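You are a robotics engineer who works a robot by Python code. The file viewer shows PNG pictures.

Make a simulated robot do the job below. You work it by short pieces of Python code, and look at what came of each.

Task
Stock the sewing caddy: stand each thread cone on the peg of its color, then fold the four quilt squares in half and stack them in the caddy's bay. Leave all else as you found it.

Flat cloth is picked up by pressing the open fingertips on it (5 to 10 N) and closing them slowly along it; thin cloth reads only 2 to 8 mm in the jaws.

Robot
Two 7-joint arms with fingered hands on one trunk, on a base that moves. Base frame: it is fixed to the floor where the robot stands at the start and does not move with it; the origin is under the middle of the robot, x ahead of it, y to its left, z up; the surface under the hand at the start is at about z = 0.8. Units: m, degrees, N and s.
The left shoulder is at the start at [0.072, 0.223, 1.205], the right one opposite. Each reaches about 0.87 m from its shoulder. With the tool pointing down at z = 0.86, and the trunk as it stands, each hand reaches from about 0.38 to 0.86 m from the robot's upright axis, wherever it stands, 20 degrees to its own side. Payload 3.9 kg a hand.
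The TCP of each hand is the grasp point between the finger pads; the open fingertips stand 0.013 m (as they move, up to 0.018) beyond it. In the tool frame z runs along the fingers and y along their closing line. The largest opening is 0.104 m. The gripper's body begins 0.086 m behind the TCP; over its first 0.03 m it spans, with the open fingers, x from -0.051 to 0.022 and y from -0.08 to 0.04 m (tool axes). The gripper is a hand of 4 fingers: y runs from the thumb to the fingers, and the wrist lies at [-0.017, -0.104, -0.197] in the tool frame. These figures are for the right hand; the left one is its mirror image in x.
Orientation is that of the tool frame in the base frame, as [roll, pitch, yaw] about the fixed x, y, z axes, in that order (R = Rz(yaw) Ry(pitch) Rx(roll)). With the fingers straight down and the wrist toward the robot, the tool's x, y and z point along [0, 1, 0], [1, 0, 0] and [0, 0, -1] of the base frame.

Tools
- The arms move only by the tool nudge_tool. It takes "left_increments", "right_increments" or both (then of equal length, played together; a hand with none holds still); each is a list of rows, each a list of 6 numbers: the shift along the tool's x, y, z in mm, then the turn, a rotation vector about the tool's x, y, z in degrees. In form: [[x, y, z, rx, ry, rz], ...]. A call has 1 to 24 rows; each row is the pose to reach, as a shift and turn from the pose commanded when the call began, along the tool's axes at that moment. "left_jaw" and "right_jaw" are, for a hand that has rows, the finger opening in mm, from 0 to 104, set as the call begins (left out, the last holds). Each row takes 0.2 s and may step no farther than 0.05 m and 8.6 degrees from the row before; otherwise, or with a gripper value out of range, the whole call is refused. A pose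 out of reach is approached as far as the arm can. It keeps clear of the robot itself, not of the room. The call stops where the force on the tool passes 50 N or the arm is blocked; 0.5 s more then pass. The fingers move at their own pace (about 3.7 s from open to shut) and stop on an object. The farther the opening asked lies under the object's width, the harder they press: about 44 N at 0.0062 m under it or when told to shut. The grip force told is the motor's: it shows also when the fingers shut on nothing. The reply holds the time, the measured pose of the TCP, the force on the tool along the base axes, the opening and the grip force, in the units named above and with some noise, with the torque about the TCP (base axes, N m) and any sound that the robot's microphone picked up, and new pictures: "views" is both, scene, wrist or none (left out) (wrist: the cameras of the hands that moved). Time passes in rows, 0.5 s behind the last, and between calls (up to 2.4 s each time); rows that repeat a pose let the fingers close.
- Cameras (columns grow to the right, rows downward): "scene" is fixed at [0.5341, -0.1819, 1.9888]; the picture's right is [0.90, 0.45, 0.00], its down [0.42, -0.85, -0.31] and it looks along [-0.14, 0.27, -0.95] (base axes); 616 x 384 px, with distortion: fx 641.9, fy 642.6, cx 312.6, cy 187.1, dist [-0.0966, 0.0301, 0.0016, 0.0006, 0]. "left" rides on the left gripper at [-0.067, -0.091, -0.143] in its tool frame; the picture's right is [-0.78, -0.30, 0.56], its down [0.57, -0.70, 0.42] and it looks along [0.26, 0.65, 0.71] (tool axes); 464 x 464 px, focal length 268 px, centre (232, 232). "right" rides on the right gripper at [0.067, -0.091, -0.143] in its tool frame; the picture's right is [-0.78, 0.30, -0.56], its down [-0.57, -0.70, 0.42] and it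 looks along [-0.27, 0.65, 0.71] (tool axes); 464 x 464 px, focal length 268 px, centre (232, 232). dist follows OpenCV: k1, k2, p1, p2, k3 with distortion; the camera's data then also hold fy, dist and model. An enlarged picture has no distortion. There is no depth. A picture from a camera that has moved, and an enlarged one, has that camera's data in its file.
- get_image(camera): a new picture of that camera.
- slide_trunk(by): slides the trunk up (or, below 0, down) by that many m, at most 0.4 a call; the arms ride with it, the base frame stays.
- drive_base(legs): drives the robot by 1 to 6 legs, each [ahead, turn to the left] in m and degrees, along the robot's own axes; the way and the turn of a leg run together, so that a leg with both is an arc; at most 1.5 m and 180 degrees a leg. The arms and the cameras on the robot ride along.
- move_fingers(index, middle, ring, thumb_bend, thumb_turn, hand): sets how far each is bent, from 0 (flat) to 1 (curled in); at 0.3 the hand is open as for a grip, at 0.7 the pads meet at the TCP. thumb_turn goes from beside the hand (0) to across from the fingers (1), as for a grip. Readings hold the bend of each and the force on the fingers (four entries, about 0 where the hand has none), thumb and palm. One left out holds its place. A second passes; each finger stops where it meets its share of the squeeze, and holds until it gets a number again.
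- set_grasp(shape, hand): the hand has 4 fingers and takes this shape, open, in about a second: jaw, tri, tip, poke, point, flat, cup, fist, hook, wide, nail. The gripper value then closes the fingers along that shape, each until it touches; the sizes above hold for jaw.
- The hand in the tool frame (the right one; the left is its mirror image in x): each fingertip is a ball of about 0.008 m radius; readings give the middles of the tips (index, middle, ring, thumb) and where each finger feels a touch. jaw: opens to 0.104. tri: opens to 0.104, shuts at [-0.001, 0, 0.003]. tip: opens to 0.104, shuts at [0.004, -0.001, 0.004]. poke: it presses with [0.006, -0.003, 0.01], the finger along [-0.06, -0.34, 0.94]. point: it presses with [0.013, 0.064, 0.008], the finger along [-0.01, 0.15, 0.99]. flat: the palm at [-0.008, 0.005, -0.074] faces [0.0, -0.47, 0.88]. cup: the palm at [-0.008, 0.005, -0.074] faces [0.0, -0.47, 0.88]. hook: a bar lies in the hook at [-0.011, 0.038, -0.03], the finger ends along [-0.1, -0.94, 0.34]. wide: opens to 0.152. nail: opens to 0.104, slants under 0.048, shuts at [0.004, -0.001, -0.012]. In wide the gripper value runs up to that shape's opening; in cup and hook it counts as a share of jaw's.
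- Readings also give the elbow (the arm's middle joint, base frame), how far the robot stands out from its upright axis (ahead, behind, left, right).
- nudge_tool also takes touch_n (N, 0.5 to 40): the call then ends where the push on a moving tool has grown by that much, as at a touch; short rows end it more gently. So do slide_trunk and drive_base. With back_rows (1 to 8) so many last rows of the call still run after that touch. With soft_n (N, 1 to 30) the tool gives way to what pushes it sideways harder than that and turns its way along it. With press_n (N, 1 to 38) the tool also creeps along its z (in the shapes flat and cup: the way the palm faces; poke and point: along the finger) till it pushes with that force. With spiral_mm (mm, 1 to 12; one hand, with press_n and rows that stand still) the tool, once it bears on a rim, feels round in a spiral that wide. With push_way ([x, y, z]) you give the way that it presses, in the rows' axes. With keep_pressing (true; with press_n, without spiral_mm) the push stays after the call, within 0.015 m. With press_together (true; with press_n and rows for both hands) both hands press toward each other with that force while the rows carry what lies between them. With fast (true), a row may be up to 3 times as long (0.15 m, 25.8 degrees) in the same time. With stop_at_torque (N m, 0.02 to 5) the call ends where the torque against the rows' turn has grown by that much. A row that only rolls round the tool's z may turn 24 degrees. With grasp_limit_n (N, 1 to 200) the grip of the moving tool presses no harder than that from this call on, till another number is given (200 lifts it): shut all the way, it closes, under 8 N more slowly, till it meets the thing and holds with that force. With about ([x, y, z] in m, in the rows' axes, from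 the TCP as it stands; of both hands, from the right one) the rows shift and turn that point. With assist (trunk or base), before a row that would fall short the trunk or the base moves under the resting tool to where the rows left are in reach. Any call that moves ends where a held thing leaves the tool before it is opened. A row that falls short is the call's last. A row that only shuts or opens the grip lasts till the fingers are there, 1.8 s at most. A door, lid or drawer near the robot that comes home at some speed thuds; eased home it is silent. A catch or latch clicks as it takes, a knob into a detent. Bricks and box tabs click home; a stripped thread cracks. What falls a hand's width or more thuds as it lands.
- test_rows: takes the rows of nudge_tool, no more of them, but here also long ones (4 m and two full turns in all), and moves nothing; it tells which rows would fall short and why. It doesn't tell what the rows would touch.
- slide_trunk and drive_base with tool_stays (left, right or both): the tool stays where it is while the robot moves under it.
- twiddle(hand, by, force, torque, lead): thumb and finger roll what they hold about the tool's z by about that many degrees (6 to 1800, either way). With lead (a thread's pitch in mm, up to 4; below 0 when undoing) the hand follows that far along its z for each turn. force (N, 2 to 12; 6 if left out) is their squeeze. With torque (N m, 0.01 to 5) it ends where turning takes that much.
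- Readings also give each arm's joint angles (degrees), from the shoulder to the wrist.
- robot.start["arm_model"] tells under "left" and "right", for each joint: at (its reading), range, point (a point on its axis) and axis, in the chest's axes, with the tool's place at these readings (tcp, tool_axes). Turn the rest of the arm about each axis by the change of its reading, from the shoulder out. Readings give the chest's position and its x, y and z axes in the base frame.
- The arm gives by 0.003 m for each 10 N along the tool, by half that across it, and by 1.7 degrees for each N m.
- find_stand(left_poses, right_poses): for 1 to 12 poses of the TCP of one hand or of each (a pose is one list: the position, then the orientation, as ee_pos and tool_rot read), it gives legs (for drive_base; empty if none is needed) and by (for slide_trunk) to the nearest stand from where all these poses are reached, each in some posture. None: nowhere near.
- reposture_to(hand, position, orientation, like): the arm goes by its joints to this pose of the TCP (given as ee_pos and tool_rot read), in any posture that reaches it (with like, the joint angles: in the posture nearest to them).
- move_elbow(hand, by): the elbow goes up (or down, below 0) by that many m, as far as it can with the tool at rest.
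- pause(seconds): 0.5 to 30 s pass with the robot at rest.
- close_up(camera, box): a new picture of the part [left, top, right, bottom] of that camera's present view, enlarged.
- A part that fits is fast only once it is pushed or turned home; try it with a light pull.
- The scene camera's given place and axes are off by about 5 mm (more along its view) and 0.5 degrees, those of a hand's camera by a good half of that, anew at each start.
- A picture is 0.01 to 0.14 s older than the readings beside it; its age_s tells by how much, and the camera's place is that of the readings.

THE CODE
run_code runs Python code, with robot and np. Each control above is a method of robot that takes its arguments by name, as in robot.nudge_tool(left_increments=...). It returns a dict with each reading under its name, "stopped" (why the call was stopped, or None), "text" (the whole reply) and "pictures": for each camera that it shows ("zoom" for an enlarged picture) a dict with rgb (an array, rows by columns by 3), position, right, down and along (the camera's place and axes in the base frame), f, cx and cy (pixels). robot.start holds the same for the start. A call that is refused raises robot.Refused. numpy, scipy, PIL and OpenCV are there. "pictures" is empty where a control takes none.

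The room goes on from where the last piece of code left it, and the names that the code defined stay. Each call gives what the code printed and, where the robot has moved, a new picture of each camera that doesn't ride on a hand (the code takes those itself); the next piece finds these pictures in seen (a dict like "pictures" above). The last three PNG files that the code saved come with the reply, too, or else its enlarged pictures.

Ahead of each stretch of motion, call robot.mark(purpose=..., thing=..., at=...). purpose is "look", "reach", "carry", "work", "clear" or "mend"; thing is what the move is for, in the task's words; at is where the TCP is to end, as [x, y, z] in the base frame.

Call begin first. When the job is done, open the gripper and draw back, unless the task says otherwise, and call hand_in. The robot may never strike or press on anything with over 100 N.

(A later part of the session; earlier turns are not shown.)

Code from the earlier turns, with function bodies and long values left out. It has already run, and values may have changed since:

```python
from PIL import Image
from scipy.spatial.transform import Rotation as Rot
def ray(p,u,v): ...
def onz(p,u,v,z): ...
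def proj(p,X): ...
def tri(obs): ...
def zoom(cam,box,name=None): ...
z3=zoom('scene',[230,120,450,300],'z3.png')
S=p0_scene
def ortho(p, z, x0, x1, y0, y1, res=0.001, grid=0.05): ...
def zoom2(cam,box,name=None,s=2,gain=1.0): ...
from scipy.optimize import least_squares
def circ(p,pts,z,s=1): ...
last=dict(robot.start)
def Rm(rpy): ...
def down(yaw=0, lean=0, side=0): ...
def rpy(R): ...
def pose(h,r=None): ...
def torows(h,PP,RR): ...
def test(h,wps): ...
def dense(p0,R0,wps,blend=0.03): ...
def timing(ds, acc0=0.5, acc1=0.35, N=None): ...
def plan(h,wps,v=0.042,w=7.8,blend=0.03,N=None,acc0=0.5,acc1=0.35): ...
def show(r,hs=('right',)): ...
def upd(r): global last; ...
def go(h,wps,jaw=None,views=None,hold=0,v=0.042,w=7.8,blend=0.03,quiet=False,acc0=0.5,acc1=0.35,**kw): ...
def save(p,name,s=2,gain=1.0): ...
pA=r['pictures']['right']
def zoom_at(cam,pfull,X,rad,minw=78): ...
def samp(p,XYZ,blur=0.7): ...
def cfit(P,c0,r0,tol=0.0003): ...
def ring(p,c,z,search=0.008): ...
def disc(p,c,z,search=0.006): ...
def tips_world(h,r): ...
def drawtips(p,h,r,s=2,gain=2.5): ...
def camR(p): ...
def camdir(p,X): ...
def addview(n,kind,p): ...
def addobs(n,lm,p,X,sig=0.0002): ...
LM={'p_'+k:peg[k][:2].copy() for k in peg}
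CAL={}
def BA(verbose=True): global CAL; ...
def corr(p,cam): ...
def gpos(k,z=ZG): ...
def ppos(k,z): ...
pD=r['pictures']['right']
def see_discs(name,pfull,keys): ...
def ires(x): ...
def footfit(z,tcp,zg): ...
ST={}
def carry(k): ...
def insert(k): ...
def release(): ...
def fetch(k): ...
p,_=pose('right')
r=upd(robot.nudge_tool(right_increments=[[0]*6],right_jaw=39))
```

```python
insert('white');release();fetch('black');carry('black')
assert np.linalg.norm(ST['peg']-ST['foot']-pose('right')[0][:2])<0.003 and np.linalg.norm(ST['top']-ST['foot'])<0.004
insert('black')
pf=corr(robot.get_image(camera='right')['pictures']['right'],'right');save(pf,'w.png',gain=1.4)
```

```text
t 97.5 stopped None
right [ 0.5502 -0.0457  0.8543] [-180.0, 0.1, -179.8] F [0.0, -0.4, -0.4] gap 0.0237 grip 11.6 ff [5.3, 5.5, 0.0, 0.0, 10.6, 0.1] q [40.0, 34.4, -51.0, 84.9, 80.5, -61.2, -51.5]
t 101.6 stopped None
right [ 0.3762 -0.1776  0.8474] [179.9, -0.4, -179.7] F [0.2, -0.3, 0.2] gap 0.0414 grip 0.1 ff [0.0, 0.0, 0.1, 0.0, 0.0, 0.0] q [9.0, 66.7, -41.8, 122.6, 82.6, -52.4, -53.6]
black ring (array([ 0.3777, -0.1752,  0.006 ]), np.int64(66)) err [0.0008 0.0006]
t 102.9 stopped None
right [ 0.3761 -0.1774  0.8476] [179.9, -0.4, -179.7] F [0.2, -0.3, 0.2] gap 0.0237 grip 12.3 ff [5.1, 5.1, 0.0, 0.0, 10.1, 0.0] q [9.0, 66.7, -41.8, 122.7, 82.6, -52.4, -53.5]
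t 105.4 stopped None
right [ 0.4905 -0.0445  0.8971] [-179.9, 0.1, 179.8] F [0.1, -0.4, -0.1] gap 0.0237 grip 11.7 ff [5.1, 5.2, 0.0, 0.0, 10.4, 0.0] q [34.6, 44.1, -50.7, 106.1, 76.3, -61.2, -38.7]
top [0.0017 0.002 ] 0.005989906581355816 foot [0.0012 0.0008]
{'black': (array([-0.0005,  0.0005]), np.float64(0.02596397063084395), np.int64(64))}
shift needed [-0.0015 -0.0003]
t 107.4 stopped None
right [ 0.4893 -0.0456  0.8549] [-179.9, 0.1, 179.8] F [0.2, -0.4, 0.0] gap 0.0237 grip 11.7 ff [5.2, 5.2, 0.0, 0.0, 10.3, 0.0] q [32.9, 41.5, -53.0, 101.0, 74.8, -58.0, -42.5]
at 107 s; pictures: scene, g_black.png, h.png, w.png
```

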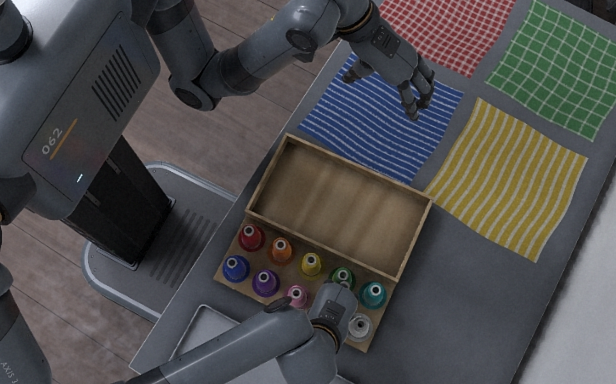

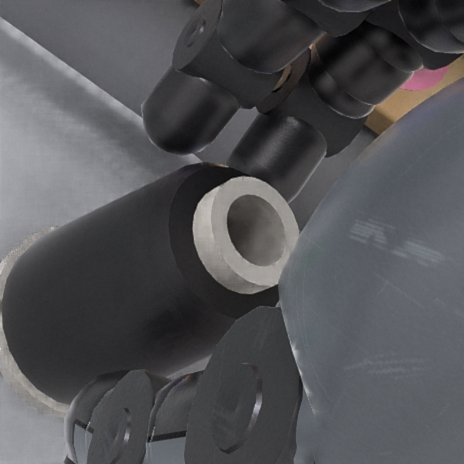

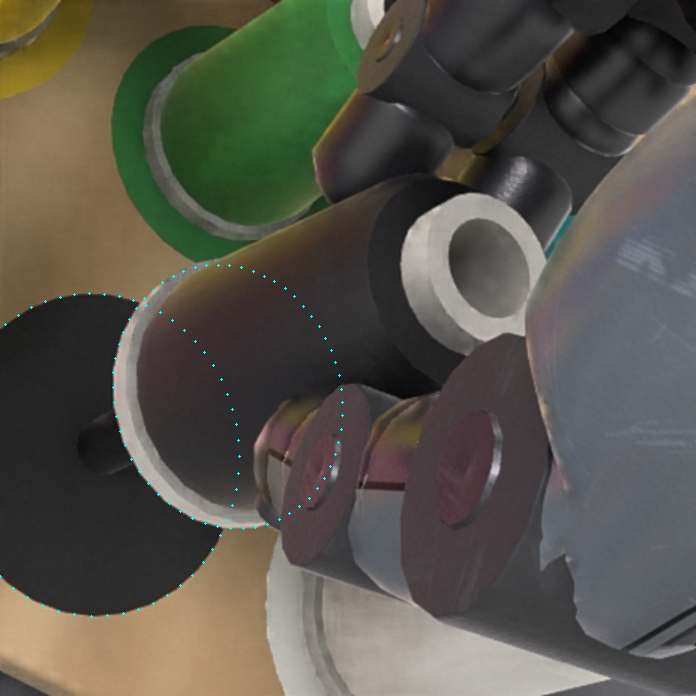

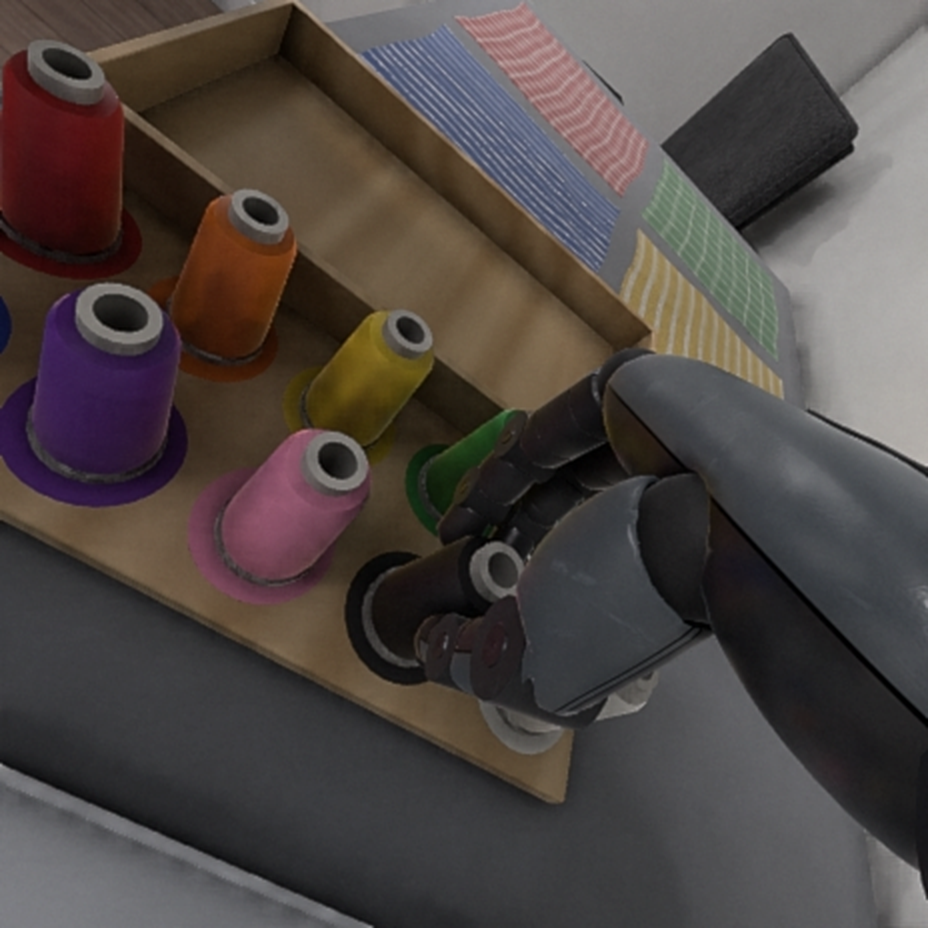

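```python
Sc=corr(robot.get_image(camera='scene')['pictures']['scene'],'scene')
cA,cD,cN=corr(pA,'right'),corr(pD,'right'),pf
def T2(*o): return tri([(p,u/2,v/2) for p,u,v in o])
print('dark top1',T2((cA,740,22),(cD,792,80),(cN,790,35)))
print('dark top2',T2((cA,791,100),(cD,856,188),(cN,858,130)))
print('bar end',T2((cA,590,88),(cD,627,143),(cN,622,100)))
print('table corner near-left',onz(cD,532/2,57/2,0.8),'far-left',onz(cD,790/2,335/2,0.8),onz(cA,728/2,245/2,0.8))
print('red corners',[onz(cD,u/2,v/2,0.801) for u,v in ((483,103),(543,71),(657,205),(635,261))])
S0=corr(S,'scene')
for h in (0.1,0.2,0.3): print('base',h,[onz(S0,u/2,v/2,h)[:2] for u,v in ((165,520),(185,575),(315,645),(325,323),(470,398))])
Image.fromarray(ortho(Sc,0.801,0.2,0.92,-0.12,0.85,0.0008)).save('o.png')
pl=robot.get_image(camera='left')['pictures']['left'];save(pl,'l.png',gain=1.4)
z=zoom2('right',[270,0,464,194],'z.png',gain=1.5)
```

```text
dark top1 (array([0.7241, 1.3863, 0.9684]), [np.float64(0.0007890839284779496), np.float64(0.001650242329847298), np.float64(0.000861791053922695)])
dark top2 (array([0.8133, 0.9295, 0.9723]), [np.float64(0.004039251473123929), np.float64(0.0035963749277465673), np.float64(0.0040640588319183)])
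bar end (array([0.5504, 1.349 , 0.6811]), [np.float64(0.0035463257783574405), np.float64(0.003434561795342276), np.float64(0.006258430826188667)])
table corner near-left [0.297  0.7984 0.8   ] far-left [0.8892 0.7646 0.8   ] [0.8861 0.7591 0.8   ]
red corners [array([0.2974, 0.5397, 0.801 ]), array([0.3208, 0.7861, 0.801 ]), array([0.5636, 0.7336, 0.801 ]), array([0.5439, 0.5198, 0.801 ])]
base 0.1 [array([-0.2638, -0.1532]), array([-0.1917, -0.21  ]), array([ 0.0355, -0.2098]), array([-0.2051,  0.2286]), array([0.0596, 0.2225])]
base 0.2 [array([-0.2216, -0.1547]), array([-0.1533, -0.2085]), array([ 0.0618, -0.2083]), array([-0.166 ,  0.2069]), array([0.0846, 0.2011])]
base 0.3 [array([-0.1794, -0.1561]), array([-0.115 , -0.2069]), array([ 0.0881, -0.2067]), array([-0.127 ,  0.1852]), array([0.1096, 0.1798])]
at 107 s; pictures: o.png, l.png, z.png
```

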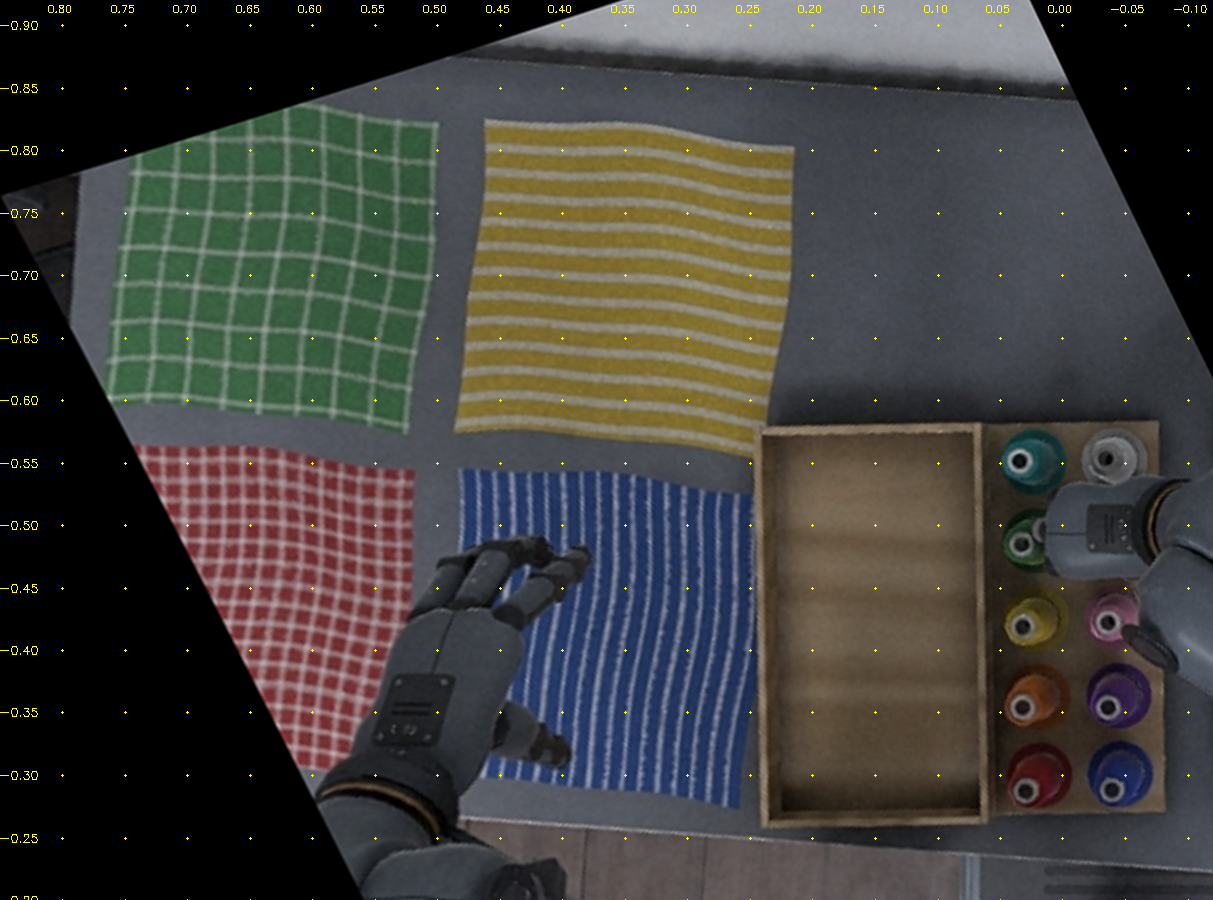

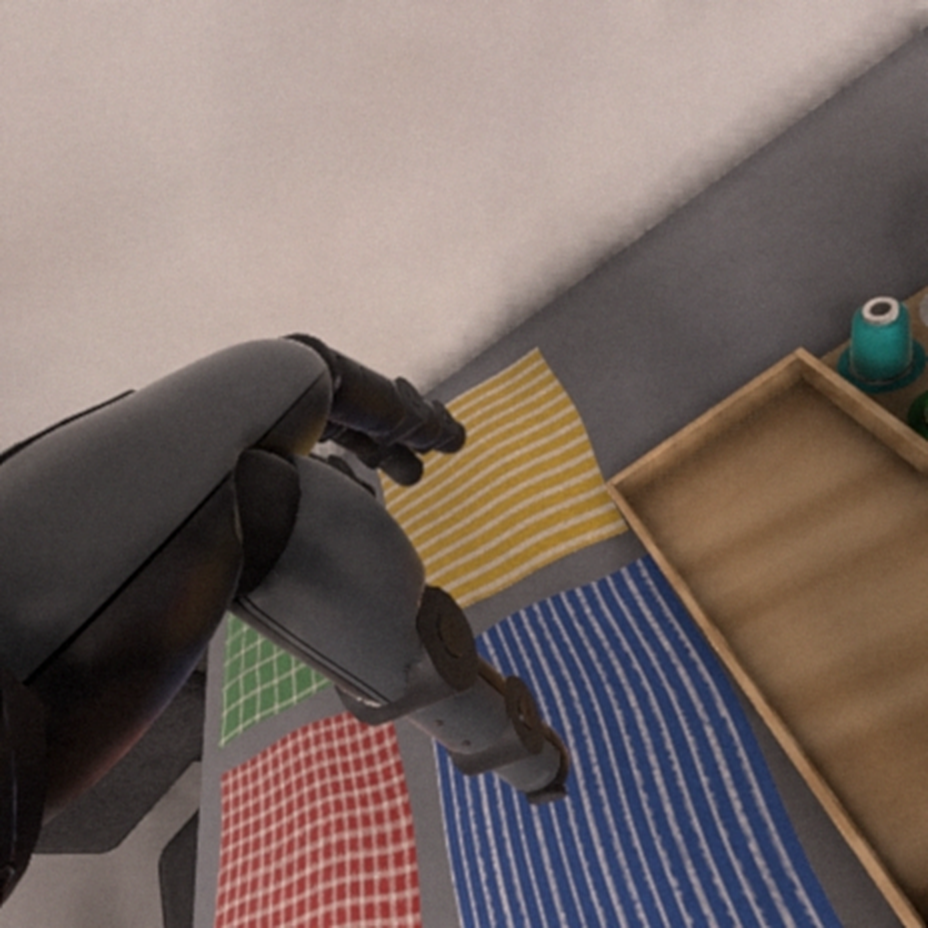

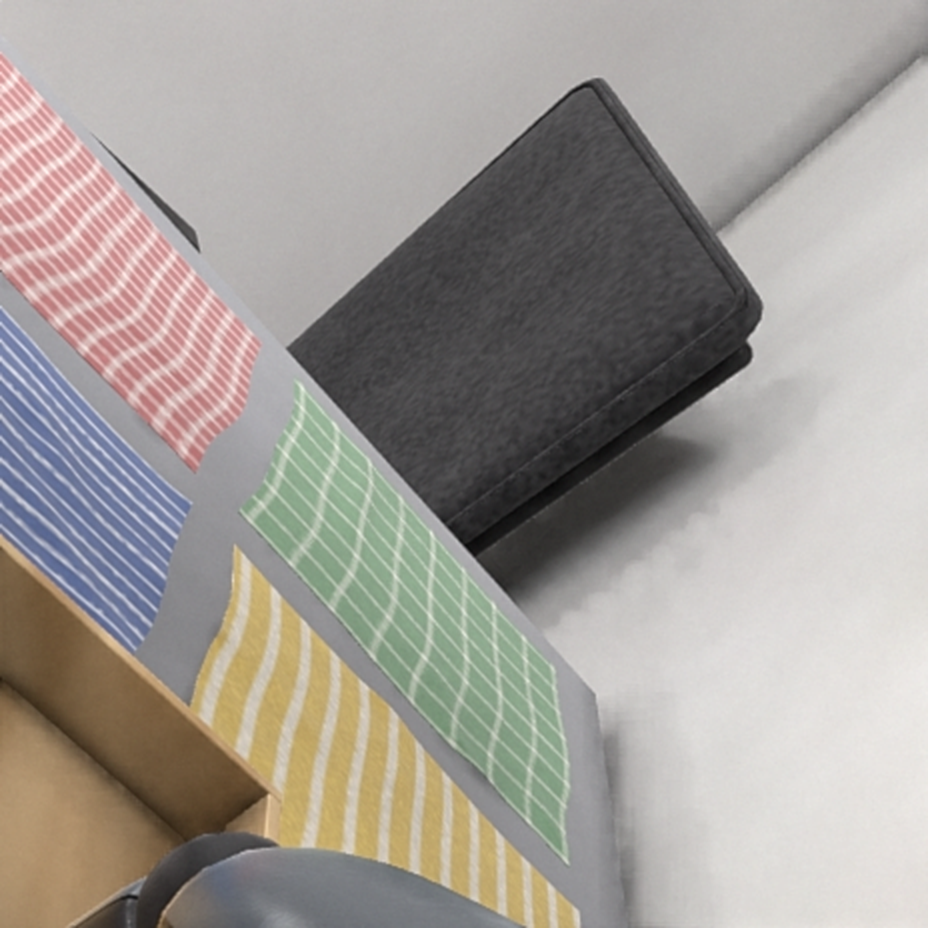

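```python
def Rz(a): return Rot.from_euler('z',a,degrees=True)
def rel(b,p,yaw):
    return Rz(-b[2]).apply(np.array(p,float)-[b[0],b[1],0]),down(yaw-b[2])
def pair(c,yaw,z,half=0.10):
    u=Rz(yaw).apply([0,1,0]);c=np.r_[c,z];return c+half*u,c-half*u
def test2(Lw,Rw):
    r=robot.test_rows(left_increments=torows('left',[w[0] for w in Lw],[w[1] for w in Lw]),right_increments=torows('right',[w[0] for w in Rw],[w[1] for w in Rw]))
    return ' | '.join(l[:170] for l in r['text'].split('\n') if 'fingertips' not in l)
def seq(items,dz=0):
    Lw=[];Rw=[]
    for b,c,yaw,z in items:
        l,r=pair(c,yaw,z+dz);Lw.append(rel(b,l,yaw));Rw.append(rel(b,r,yaw))
    return test2(Lw,Rw)
blue=(0.414,0.368)
for bp,bl in [((-0.03,0.5,-10),(-0.03,0.5,-45)),((-0.03,0.45,-10),(-0.03,0.45,-30)),((-0.03,0.45,-10),(-0.03,0.45,-45)),((-0.03,0.55,-15),(-0.03,0.55,-45)),((-0.03,0.55,-15),(-0.03,0.55,-55))]:
    print(bp,bl,seq([(bp,blue,-5,0.95),(bp,blue,-5,0.812),(bp,blue,-5,0.93),(bl,(0.423,0.30),-70,0.93),(bl,(0.423,0.25),-89,0.92),(bl,(0.423,0.17),-89,0.88),(bl,(0.423,0.11),-89,0.825),(bl,(0.423,0.11),-89,0.93)]))
```

```text
(-0.03, 0.5, -10) (-0.03, 0.5, -45) every row is in reach
(-0.03, 0.45, -10) (-0.03, 0.45, -30) every row is in reach
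(-0.03, 0.45, -10) (-0.03, 0.45, -45) every row is in reach
(-0.03, 0.55, -15) (-0.03, 0.55, -45) every row is in reach
(-0.03, 0.55, -15) (-0.03, 0.55, -55) every row is in reach
at 107 s; pictures: scene
```

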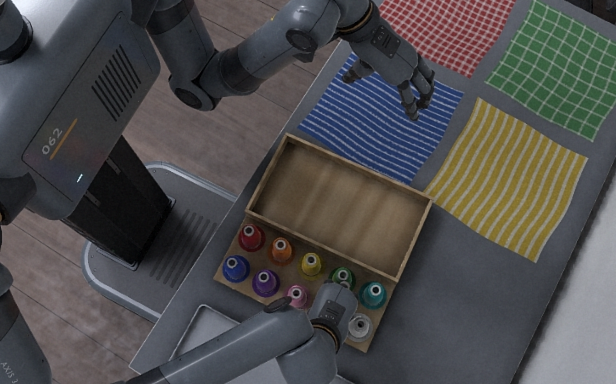

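```python
CC=dict(blue=(0.414,0.368),red=(0.433,0.652),yellow=(0.692,0.349),green=(0.712,0.632))
def pickseq(b,k): return [(b,CC[k],-5,0.95),(b,CC[k],-5,0.812),(b,CC[k],-5,0.93)]
def layseq(b): return [(b,(0.423,0.30),-70,0.93),(b,(0.423,0.25),-89,0.92),(b,(0.423,0.17),-89,0.88),(b,(0.423,0.11),-89,0.825),(b,(0.423,0.11),-89,0.93)]
for b in [(0,0.45,-20),(0,0.45,-10),(0.03,0.45,-15),(0.05,0.45,-15),(0,0.40,-10),(0,0.40,0),(0,0.45,0),(0.03,0.5,-15)]:
    print(b)
    for k in CC: print('   ',k,seq(pickseq(b,k),0.04))
    print('    lay',seq(pickseq(b,'blue')[2:]+layseq(b),0.04))
```

```text
(0, 0.45, -20)
    blue left hand would fall short: row 1, 2 (row 1: the arm would meet the robot's body; short by 0.118 m and 12.0 degrees; another posture of the arm reaches the last pose; wit
    red left hand would fall short: row 1, 2 (row 1: the arm would meet the robot's body; short by 0.216 m and 15.0 degrees; another posture of the arm reaches the last pose; wit | right hand would fall short: row 1 (row 1: the arm would meet the other arm; short by 0.09 m and 20.0 degrees; the last pose is in reach with the trunk moved by 0.15 m; w
    yellow every row is in reach
    green right hand would fall short: row 1, 2, 3 (row 1: the arm would meet the robot's body; short by 0.053 m and 9.0 degrees; no clear posture reaches the last pose from here; 
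    lay right hand would fall short: row 3 (row 3: joint 6, 7 at its end (1 is at the shoulder); short by 0.006 m and 7.0 degrees; another posture of the arm reaches the last pos
(0, 0.45, -10)
    blue every row is in reach
    red left hand would fall short: row 1 (row 1: the arm would meet the robot's body; short by 0.11 m and 4.0 degrees; another posture of the arm reaches the last pose; with ass | right hand would fall short: row 1 (row 1: the arm would meet the other arm; short by 0.026 m and 8.0 degrees; the last pose is in reach with the trunk moved by 0.05 m; w
    yellow every row is in reach
    green right hand would fall short: row 2, 3 (row 2: the arm would meet the robot's body; short by 0.115 m and 0.0 degrees; another posture of the arm reaches the last pose; wit
    lay left hand would fall short: row 5 (row 5: the arm would meet the robot's body; short by 0.004 m and 0.0 degrees; another posture of the arm reaches the last pose; with as | right hand would fall short: row 3 (row 3: the arm would meet the robot's body; short by 0.013 m and 11.0 degrees; another posture of the arm reaches the last pose; with 
(0.03, 0.45, -15)
    blue left hand would fall short: row 1, 2, 3 (row 1: the arm would meet the robot's body; short by 0.165 m and 9.0 degrees; another posture of the arm reaches the last pose; w
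    red left hand would fall short: row 1, 2, 3 (row 1: the arm would meet the robot's body; short by 0.187 m and 9.0 degrees; another posture of the arm reaches the last pose; w | right hand would fall short: row 1 (row 1: the arm would meet the other arm; short by 0.073 m and 19.0 degrees; the last pose is in reach with the trunk moved by 0.15 m; 
    yellow every row is in reach
    green right hand would fall short: row 2, 3 (row 2: the arm would meet the robot's body; short by 0.117 m and 0.0 degrees; the last pose is in reach with the trunk moved by -0.
    lay left hand would fall short: row 1, 2 (row 1: the arm would meet the robot's body; short by 0.172 m and 9.0 degrees; the last pose is in reach with the trunk moved by -0.1 | right hand would fall short: row 3 (row 3: the arm would meet the robot's body; short by 0.01 m and 9.0 degrees; another posture of the arm reaches the last pose; with as
(0.05, 0.45, -15)
    blue left hand would fall short: row 1, 2, 3 (row 1: the arm would meet the robot's body; short by 0.181 m and 9.0 degrees; another posture of the arm reaches the last pose; w
    red left hand would fall short: row 1, 2, 3 (row 1: the arm would meet the robot's body; short by 0.198 m and 10.0 degrees; another posture of the arm reaches the last pose;  | right hand would fall short: row 1 (row 1: the arm would meet the other arm; short by 0.076 m and 19.0 degrees; the last pose is in reach with the trunk moved by -0.35 m;
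    yellow every row is in reach
    green right hand would fall short: row 2, 3 (row 2: the arm would meet the robot's body; short by 0.073 m and 0.0 degrees; another posture of the arm reaches the last pose; wit
    lay left hand would fall short: row 1, 2 (row 1: the arm would meet the robot's body; short by 0.189 m and 9.0 degrees; the last pose is in reach with the trunk moved by -0.1 | right hand would fall short: row 3 (row 3: the arm would meet the robot's body; short by 0.007 m and 6.0 degrees; another posture of the arm reaches the last pose; with a
(0, 0.4, -10)
    blue every row is in reach
    red every row is in reach
    yellow every row is in reach
    green right hand would fall short: row 1, 2, 3 (row 1: the arm would meet the robot's body; short by 0.031 m and 7.0 degrees; no clear posture reaches the last pose from here; 
    lay right hand would fall short: row 2, 3, 4 (row 2: the arm would meet the robot's body; short by 0.004 m and 3.0 degrees; another posture of the arm reaches the last pose; 
(0, 0.4, 0)
    blue every row is in reach
    red every row is in reach
    yellow every row is in reach
    green right hand would fall short: row 2, 3 (row 2: the arm is stretched; short by 0.058 m and 0.0 degrees; another posture of the arm reaches the last pose; with assist the ro
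    lay left hand would fall short: row 5 (row 5: the arm would meet the robot's body; short by 0.017 m and 0.0 degrees; another posture of the arm reaches the last pose; with as | right hand would fall short: row 3, 4 (row 3: the arm would meet the robot's body; short by 0.022 m and 21.0 degrees; another posture of the arm reaches the last pose; wi
(0, 0.45, 0)
    blue every row is in reach
    red every row is in reach
    yellow every row is in reach
    green every row is in reach
    lay left hand would fall short: row 5, 6 (row 5: the arm would meet the robot's body; short by 0.064 m and 0.0 degrees; no clear posture reaches the last pose from here; it d | right hand would fall short: row 3 (row 3: the arm would meet the robot's body; short by 0.01 m and 9.0 degrees; another posture of the arm reaches the last pose; with as
(0.03, 0.5, -15)
    blue left hand would fall short: row 1, 2 (row 1: the arm would meet the robot's body; short by 0.187 m and 9.0 degrees; another posture of the arm reaches the last pose; with
    red left hand would fall short: row 1, 2, 3 (row 1: the arm would meet the robot's body; short by 0.152 m and 9.0 degrees; another posture of the arm reaches the last pose; w | right hand would fall short: row 1 (row 1: the arm would meet the other arm; short by 0.038 m and 11.0 degrees; the last pose is in reach with the trunk moved by 0.1 m; w
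    yellow every row is in reach
    green right hand would fall short: row 2 (row 2: the arm would meet the robot's body; short by 0.03 m and 0.0 degrees; another posture of the arm reaches the last pose; with as
    lay every row is in reach
at 107 s; pictures: scene
```

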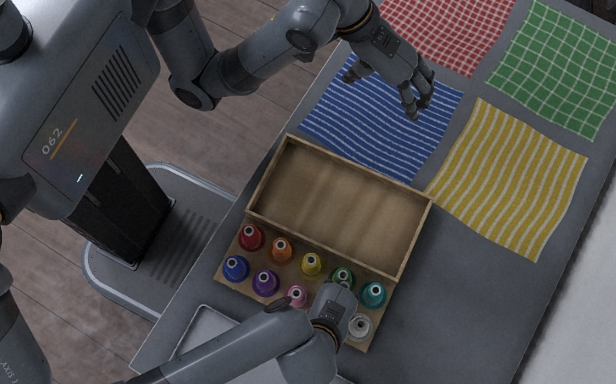

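```python
for dz in (0,0.04):
  for B in ((-0.02,0.46),(0.0,0.47)):
    print(dz,B)
    for k,hd in (('blue',-5),('red',5),('yellow',-8),('green',10)):
        print('   ',k,seq(pickseq(B+(hd,),k)+layseq(B+(-38,)),dz))
```

```text
0 (-0.02, 0.46)
    blue every row is in reach
    red every row is in reach
    yellow every row is in reach
    green left hand would fall short: row 2 (row 2: the arm is stretched; short by 0.043 m and 0.0 degrees; another posture of the arm reaches the last pose; with assist the robot 
0 (0.0, 0.47)
    blue every row is in reach
    red every row is in reach
    yellow every row is in reach
    green every row is in reach
0.04 (-0.02, 0.46)
    blue every row is in reach
    red every row is in reach
    yellow every row is in reach
    green left hand would fall short: row 2 (row 2: the arm is stretched; short by 0.007 m and 0.0 degrees; another posture of the arm reaches the last pose; with assist the robot 
0.04 (0.0, 0.47)
    blue right hand would fall short: row 5, 6 (row 5: the arm would meet the robot's body; short by 0.018 m and 17.0 degrees; another posture of the arm reaches the last pose; wi
    red every row is in reach
    yellow every row is in reach
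    green every row is in reach
at 107 s; pictures: scene
```

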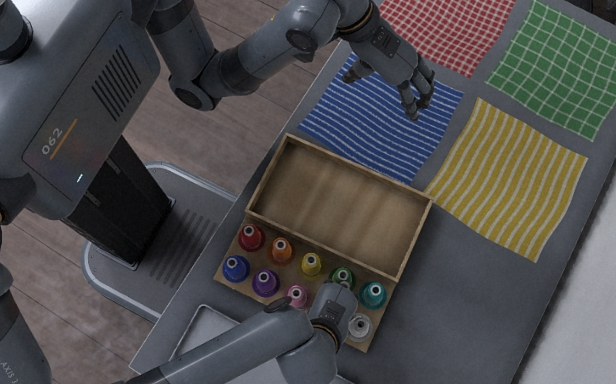

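```python
def rows2(DL,DR,v=0.042,w=7.8,acc0=0.5,acc1=0.35):
    d=0
    for P,RR in (DL,DR):
        d=np.maximum(d,np.maximum(np.linalg.norm(np.diff(P,axis=0),axis=1)/v,np.degrees((RR[:-1].inv()*RR[1:]).magnitude())/w))
    ds=np.r_[0,np.cumsum(d+1e-9)];s=timing(ds,acc0,acc1);idx=np.clip(np.searchsorted(ds,s-1e-9),0,len(ds)-1);idx[-1]=len(ds)-1
    return [torows(h,D[0][idx],[D[1][int(i)] for i in idx]) for h,D in (('left',DL),('right',DR))]
def run2(L,R,check=True,jaw=None,**kw):
    if check:
        t=robot.test_rows(left_increments=L,right_increments=R)['text'];assert 'every row' in t,t
    if jaw is not None: kw.update(left_jaw=float(jaw),right_jaw=float(jaw))
    r=upd(robot.nudge_tool(left_increments=L,right_increments=R,**kw));show(r,('left','right'));return r
def go2(Lw,Rw,v=0.042,w=7.8,acc0=0.5,acc1=0.35,**kw):
    L,R=rows2(dense(*pose('left'),Lw),dense(*pose('right'),Rw),v,w,acc0,acc1);return run2(L,R,**kw)
release()
bp=(-0.02,0.46,-5);l,r_=pair(CC['blue'],-5,0.935);Lp,Rp=rel(bp,l,-5),rel(bp,r_,-5);print(Lp[0],Rp[0])
pl_,Rl_=pose('left');pr_,Rr_=pose('right')
robot.mark(purpose='reach',thing='blue quilt square',at=np.r_[r_[:2],0.812].tolist())
upd(robot.set_grasp(shape='tri',hand='left'))
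r=go2([(pl_+[0.01,-0.02,-0.02],Rl_),Lp],[(np.r_[pr_[:2],0.925],Rr_,0.025),Rp],jaw=42)
print(r['left_elbow'],r['right_elbow'],r['stands out'],r['left_fingertips'],r['right_fingertips'])
pl=robot.get_image(camera='left')['pictures']['left'];save(pl,'l.png',gain=1.4)
pr=robot.get_image(camera='right')['pictures']['right'];save(pr,'r.png',gain=1.4)
```

```text
[0.4404 0.0462 0.935 ] [ 0.4404 -0.1538  0.935 ]
t 113.2 stopped None
left [0.4398 0.0459 0.9347] [179.8, -0.1, 90.0] F [0.0, 0.1, -0.1] gap 0.04 grip 0.1 ff [0.0, 0.0, 0.0, 0.1, 0.0, 0.1] q [0.1, 14.1, -46.5, 122.6, -17.8, -87.1, 46.5]
right [ 0.4402 -0.1546  0.9351] [-179.9, -0.2, 90.2] F [0.1, -0.4, 0.0] gap 0.0418 grip 0.0 ff [0.0, 0.0, 0.0, 0.0, 0.0, 0.0] q [-0.9, 43.0, -39.6, 133.7, 1.7, -78.6, 55.2]
[0.0909, 0.2732, 1.004] [0.088, -0.4069, 1.0651] [0.51, 0.24, 0.34, 0.48] [[-0.0089, 0.0287, 0.0042], [0.0108, 0.0286, 0.0039], [0.0302, -0.0074, -0.0551], [0.0, -0.0307, 0.0027]] [[0.0093, 0.028, 0.0036], [-0.0111, 0.0283, 0.0045], [-0.0304, -0.0073, -0.0543], [0.0, -0.0296, 0.0022]]
at 113 s; pictures: scene, l.png, r.png
```

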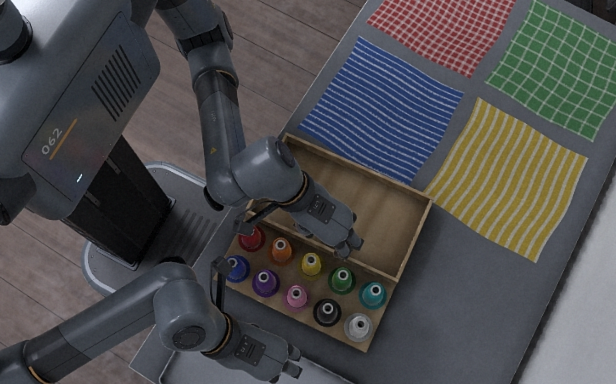

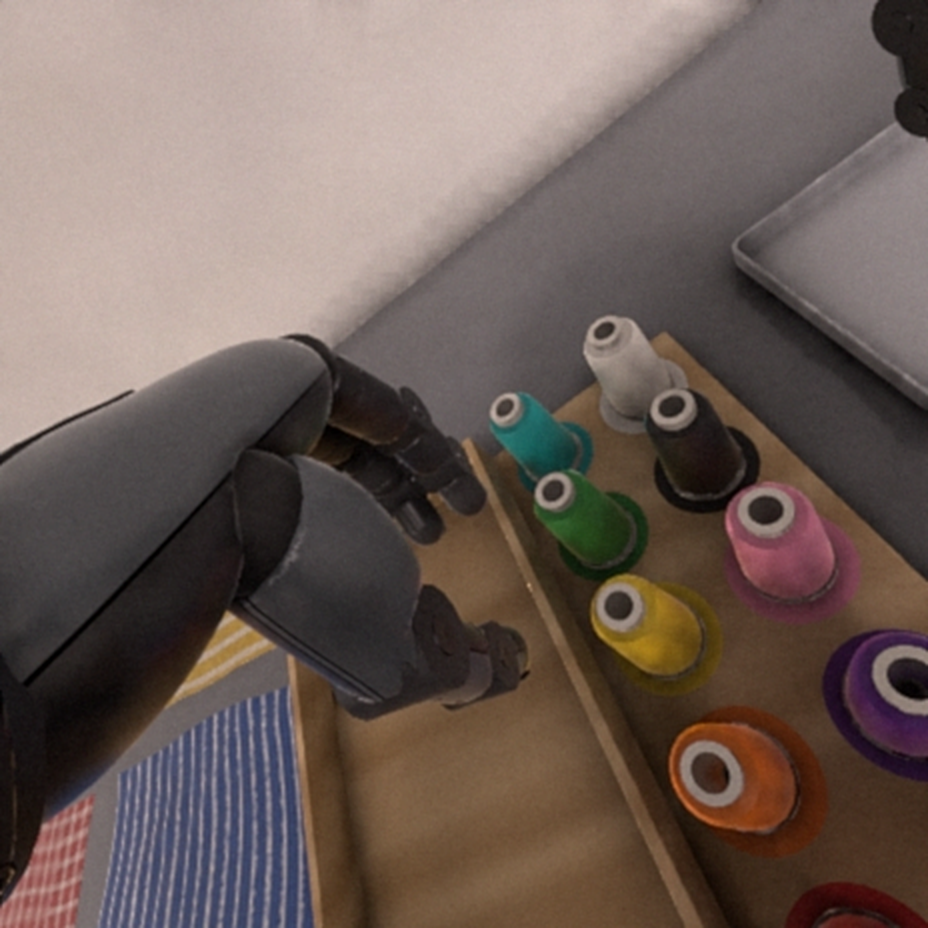

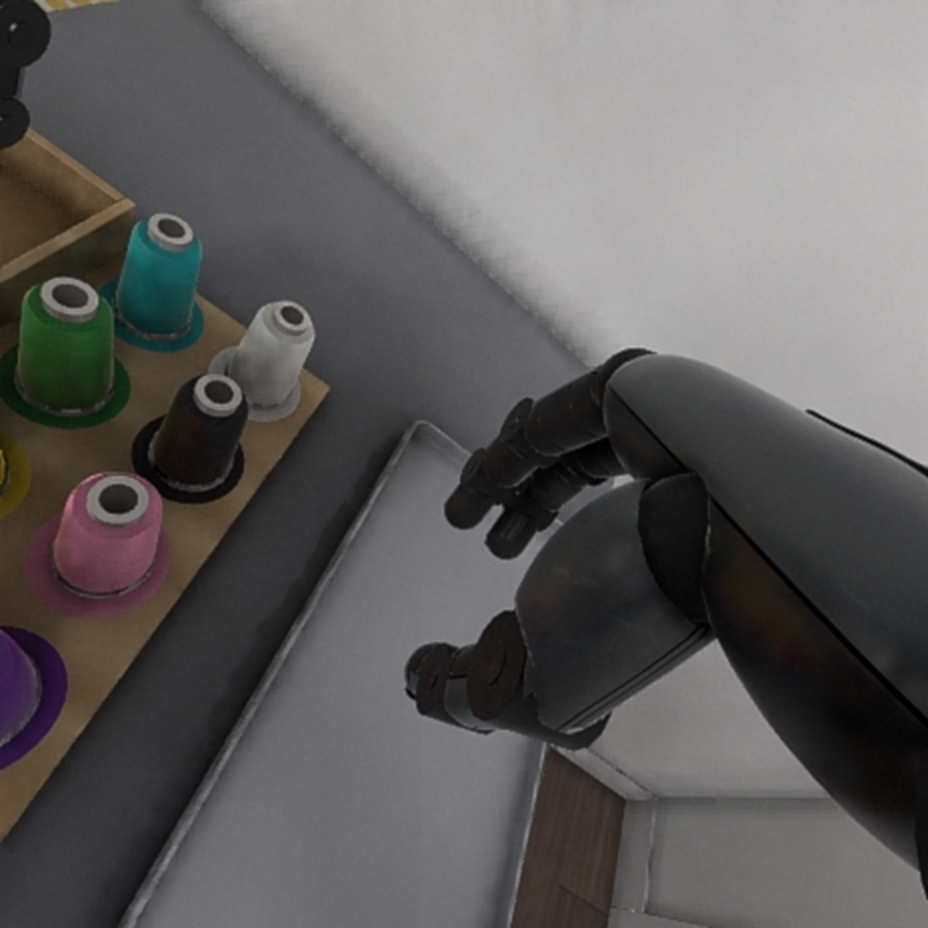

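```python
ZR=0.8712;obsL=[]
Sc=corr(robot.get_image(camera='scene')['pictures']['scene'],'scene')
for k in ('orange','yellow','green','teal','white','black','pink'):
    X=np.r_[LM['p_'+k],ZR]
    zs=corr(zoom_at('scene',Sc,X,0.02,64),'scene');os_=ring(zs,X,ZR,0.003)[0]
    z=zoom_at('left',pl,X,0.02);o=ring(z,X,ZR)[0];print(k,os_[0][:2]-X[:2],os_[1],o[0]-np.r_[os_[0][:2],0],o[1])
    obsL.append((np.r_[os_[0][:2],ZR],camdir(z,np.r_[o[0][:2],ZR])))
def fL(e):
    Rc=camR(pl);pos=pl['position']+Rc@e[:3];Rc=Rc@Rot.from_rotvec(e[3:]).as_matrix()
    return np.concatenate([np.cross(X-pos,Rc@d)/0.0004 for X,d in obsL]+[e[:3]/0.004,e[3:]/0.006])
s=least_squares(fL,np.zeros(6),x_scale=1e-3,loss='soft_l1');CAL['left']=s.x;print(s.x,s.cost)
zf2=corr(zoom('left',[170,215,290,365]),'left');Image.fromarray(drawtips(zf2,'left',last)).save('a.png')
zc=corr(zoom('scene',[290,0,616,270]),'scene')
zb1=corr(zoom('scene',[235,125,445,295]),'scene');save(zb1,'b.png')
im=ortho(zc,0.801,0.24,0.88,0.18,0.82,0.0006);Image.fromarray(im).save('o.png')
```

```text
orange [0.0006 0.0022] 68 [0.0023 0.0011 0.0059] 72
yellow [-0.0007  0.0008] 72 [0.0021 0.0011 0.0059] 72
green [-0.0007  0.0004] 72 [0.0018 0.0012 0.0059] 72
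teal [-0.0002  0.0007] 71 [0.0017 0.0012 0.0059] 72
white [0.0002 0.0001] 72 [0.0013 0.0014 0.0059] 72
black [-0.0002  0.0006] 72 [0.0016 0.0014 0.0059] 72
pink [0.0011 0.0007] 72 [0.0019 0.0014 0.0059] 72
[ 0.0008  0.0006 -0.0024  0.      0.0017 -0.0013] 0.39297213689844424
at 113 s; pictures: a.png, b.png, o.png
```

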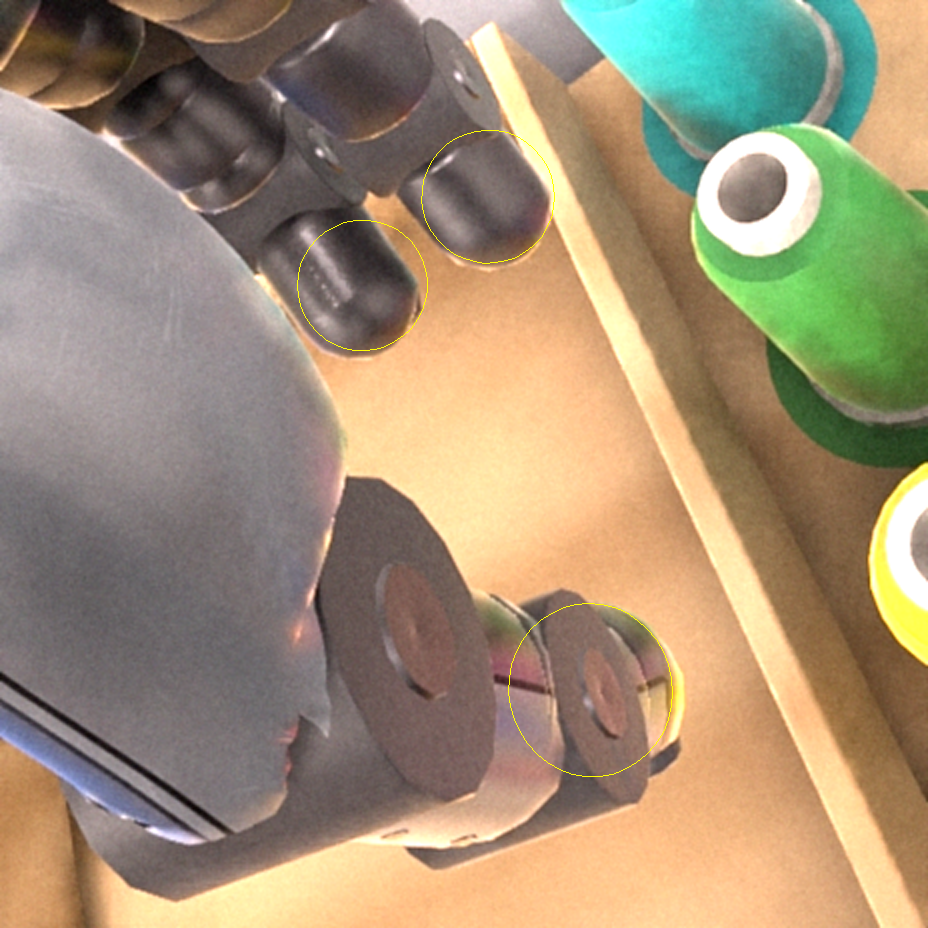

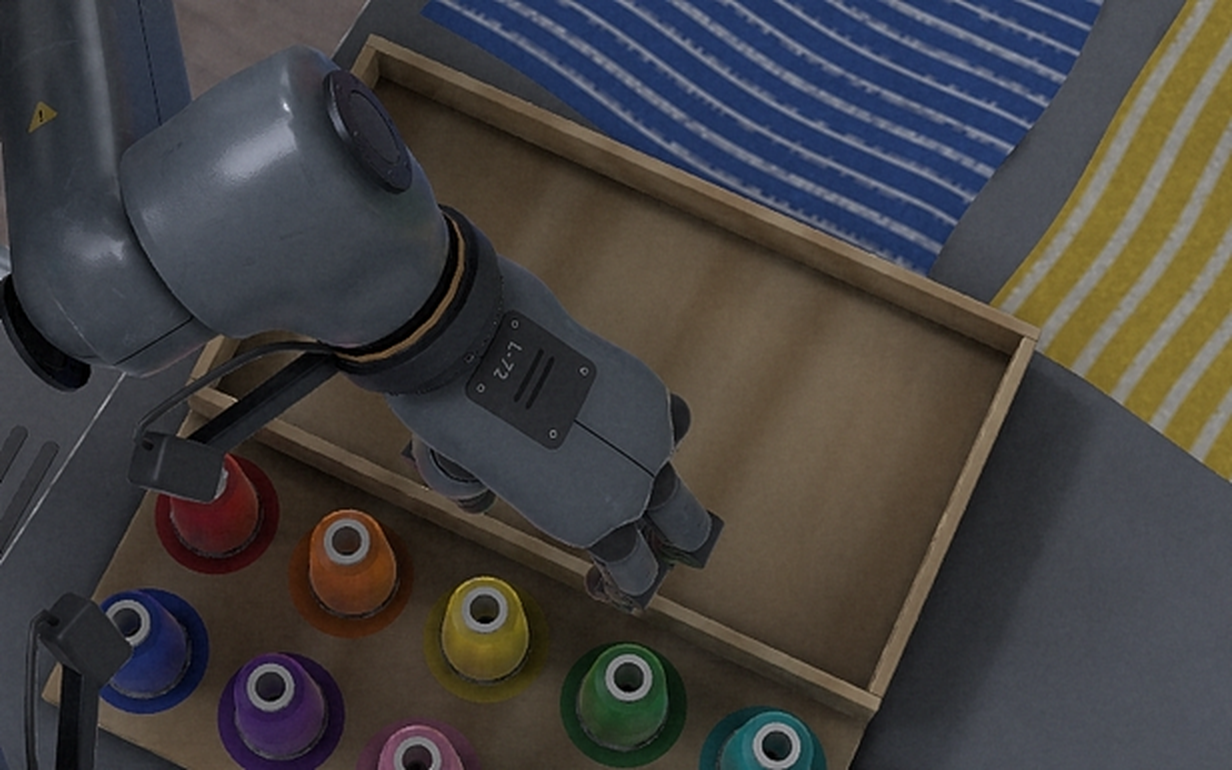

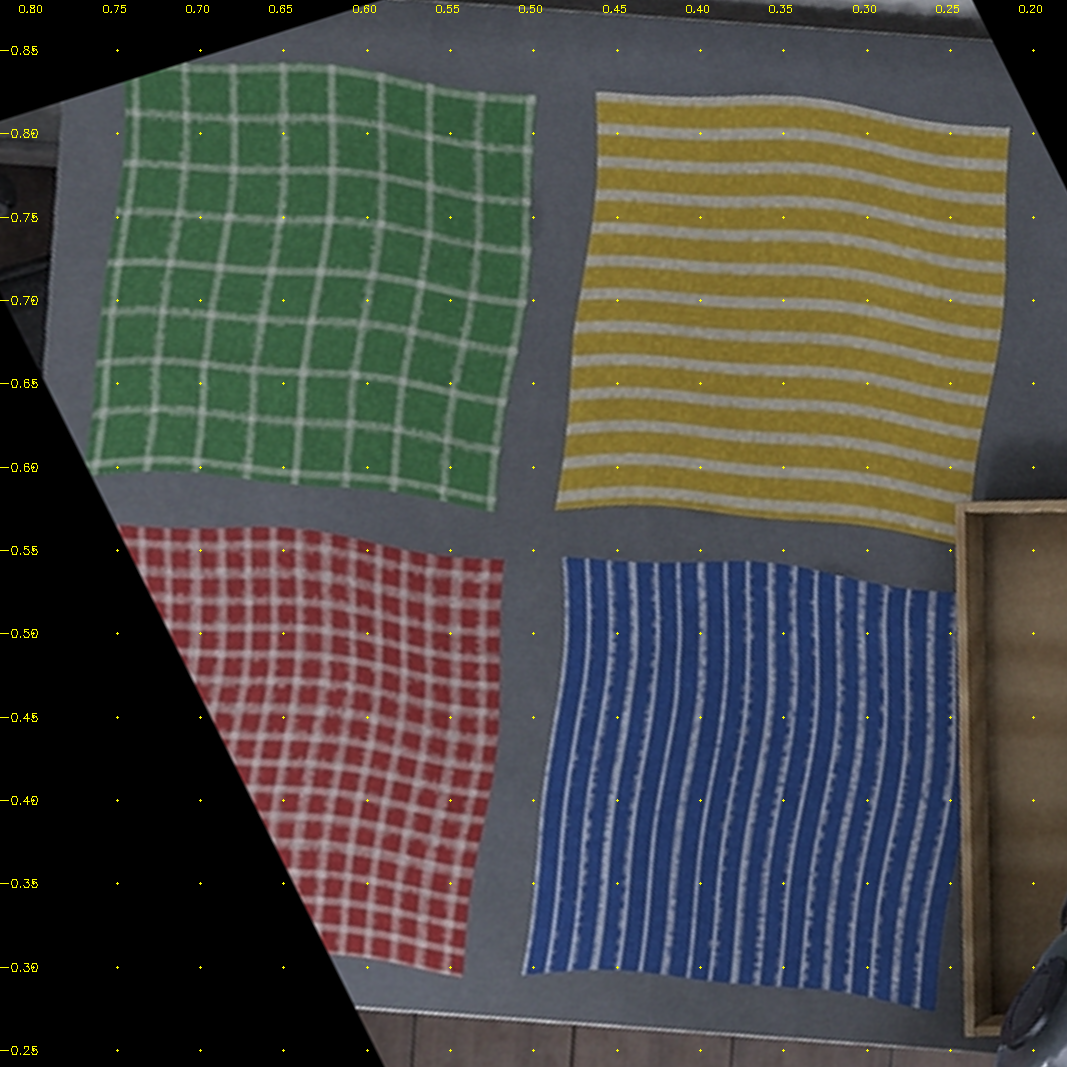

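```python
for n,uv in dict(FLo=(1040,330),FLi=(1022,341),FRi=(868,691),FRo=(874,714),NLi=(381,52),NLo=(371,35)).items(): print(n,onz(zb1,uv[0]/2,uv[1]/2,0.84))
z3c=corr(z3,'scene');print('NRi',onz(z3c,119,194,0.84),'floor NL',onz(z3c,197,47,0.811),'floor FL',onz(z3c,492,181,0.811))
print(last['robot x, y, heading'])
robot.mark(purpose='reach',thing='blue quilt square',at=[0.402,0.277,0.935])
r=upd(robot.drive_base(legs=[[0,92],[0.463,0],[0,-97]]));show(r,('left','right'));print(r['robot x, y, heading'],r['text'][:200])
pl=corr(robot.get_image(camera='left')['pictures']['left'],'left');save(pl,'l.png',gain=1.4)
pr=corr(robot.get_image(camera='right')['pictures']['right'],'right');save(pr,'r.png',gain=1.4)
```

```text
FLo [0.5774 0.2322 0.84  ]
FLi [0.5727 0.2245 0.84  ]
FRi [0.5753 0.0632 0.84  ]
FRo [0.5812 0.0559 0.84  ]
NLi [0.2762 0.2212 0.84  ]
NLo [0.2688 0.2263 0.84  ]
NRi [0.2835 0.0581 0.84  ] floor NL [0.2751 0.221  0.811 ] floor FL [0.571  0.2237 0.811 ]
[-0.0011, -0.0023, -0.1]
t 124.0 stopped None
left [0.4249 0.4934 0.9348] [179.9, 0.0, 87.6] F [0.0, -0.4, 0.1] gap 0.04 grip 0.1 ff [0.0, 0.0, 0.0, 0.0, 0.0, 0.1] q [0.1, 14.1, -46.4, 122.6, -17.5, -87.0, 46.1]
right [0.4178 0.293  0.9346] [-179.8, -0.2, 88.1] F [0.1, -0.3, -0.1] gap 0.0418 grip 0.1 ff [0.1, 0.0, 0.1, 0.0, 0.0, 0.1] q [-0.9, 43.0, -39.6, 133.6, 1.8, -78.6, 55.0]
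[-0.0143, 0.4609, -2.2] time: 124.0
left_ee_pos: [0.4249, 0.4934, 0.9348]
left_tool_rot: [179.9, 0.0, 87.6]
left_contact_force: [0.0, -0.4, 0.1]
left_wrist_torque: [0.05, 0.0, 0.01]
left_finger_gap: 0.04
left_finger_force: 0
at 124 s; pictures: scene, l.png, r.png
```

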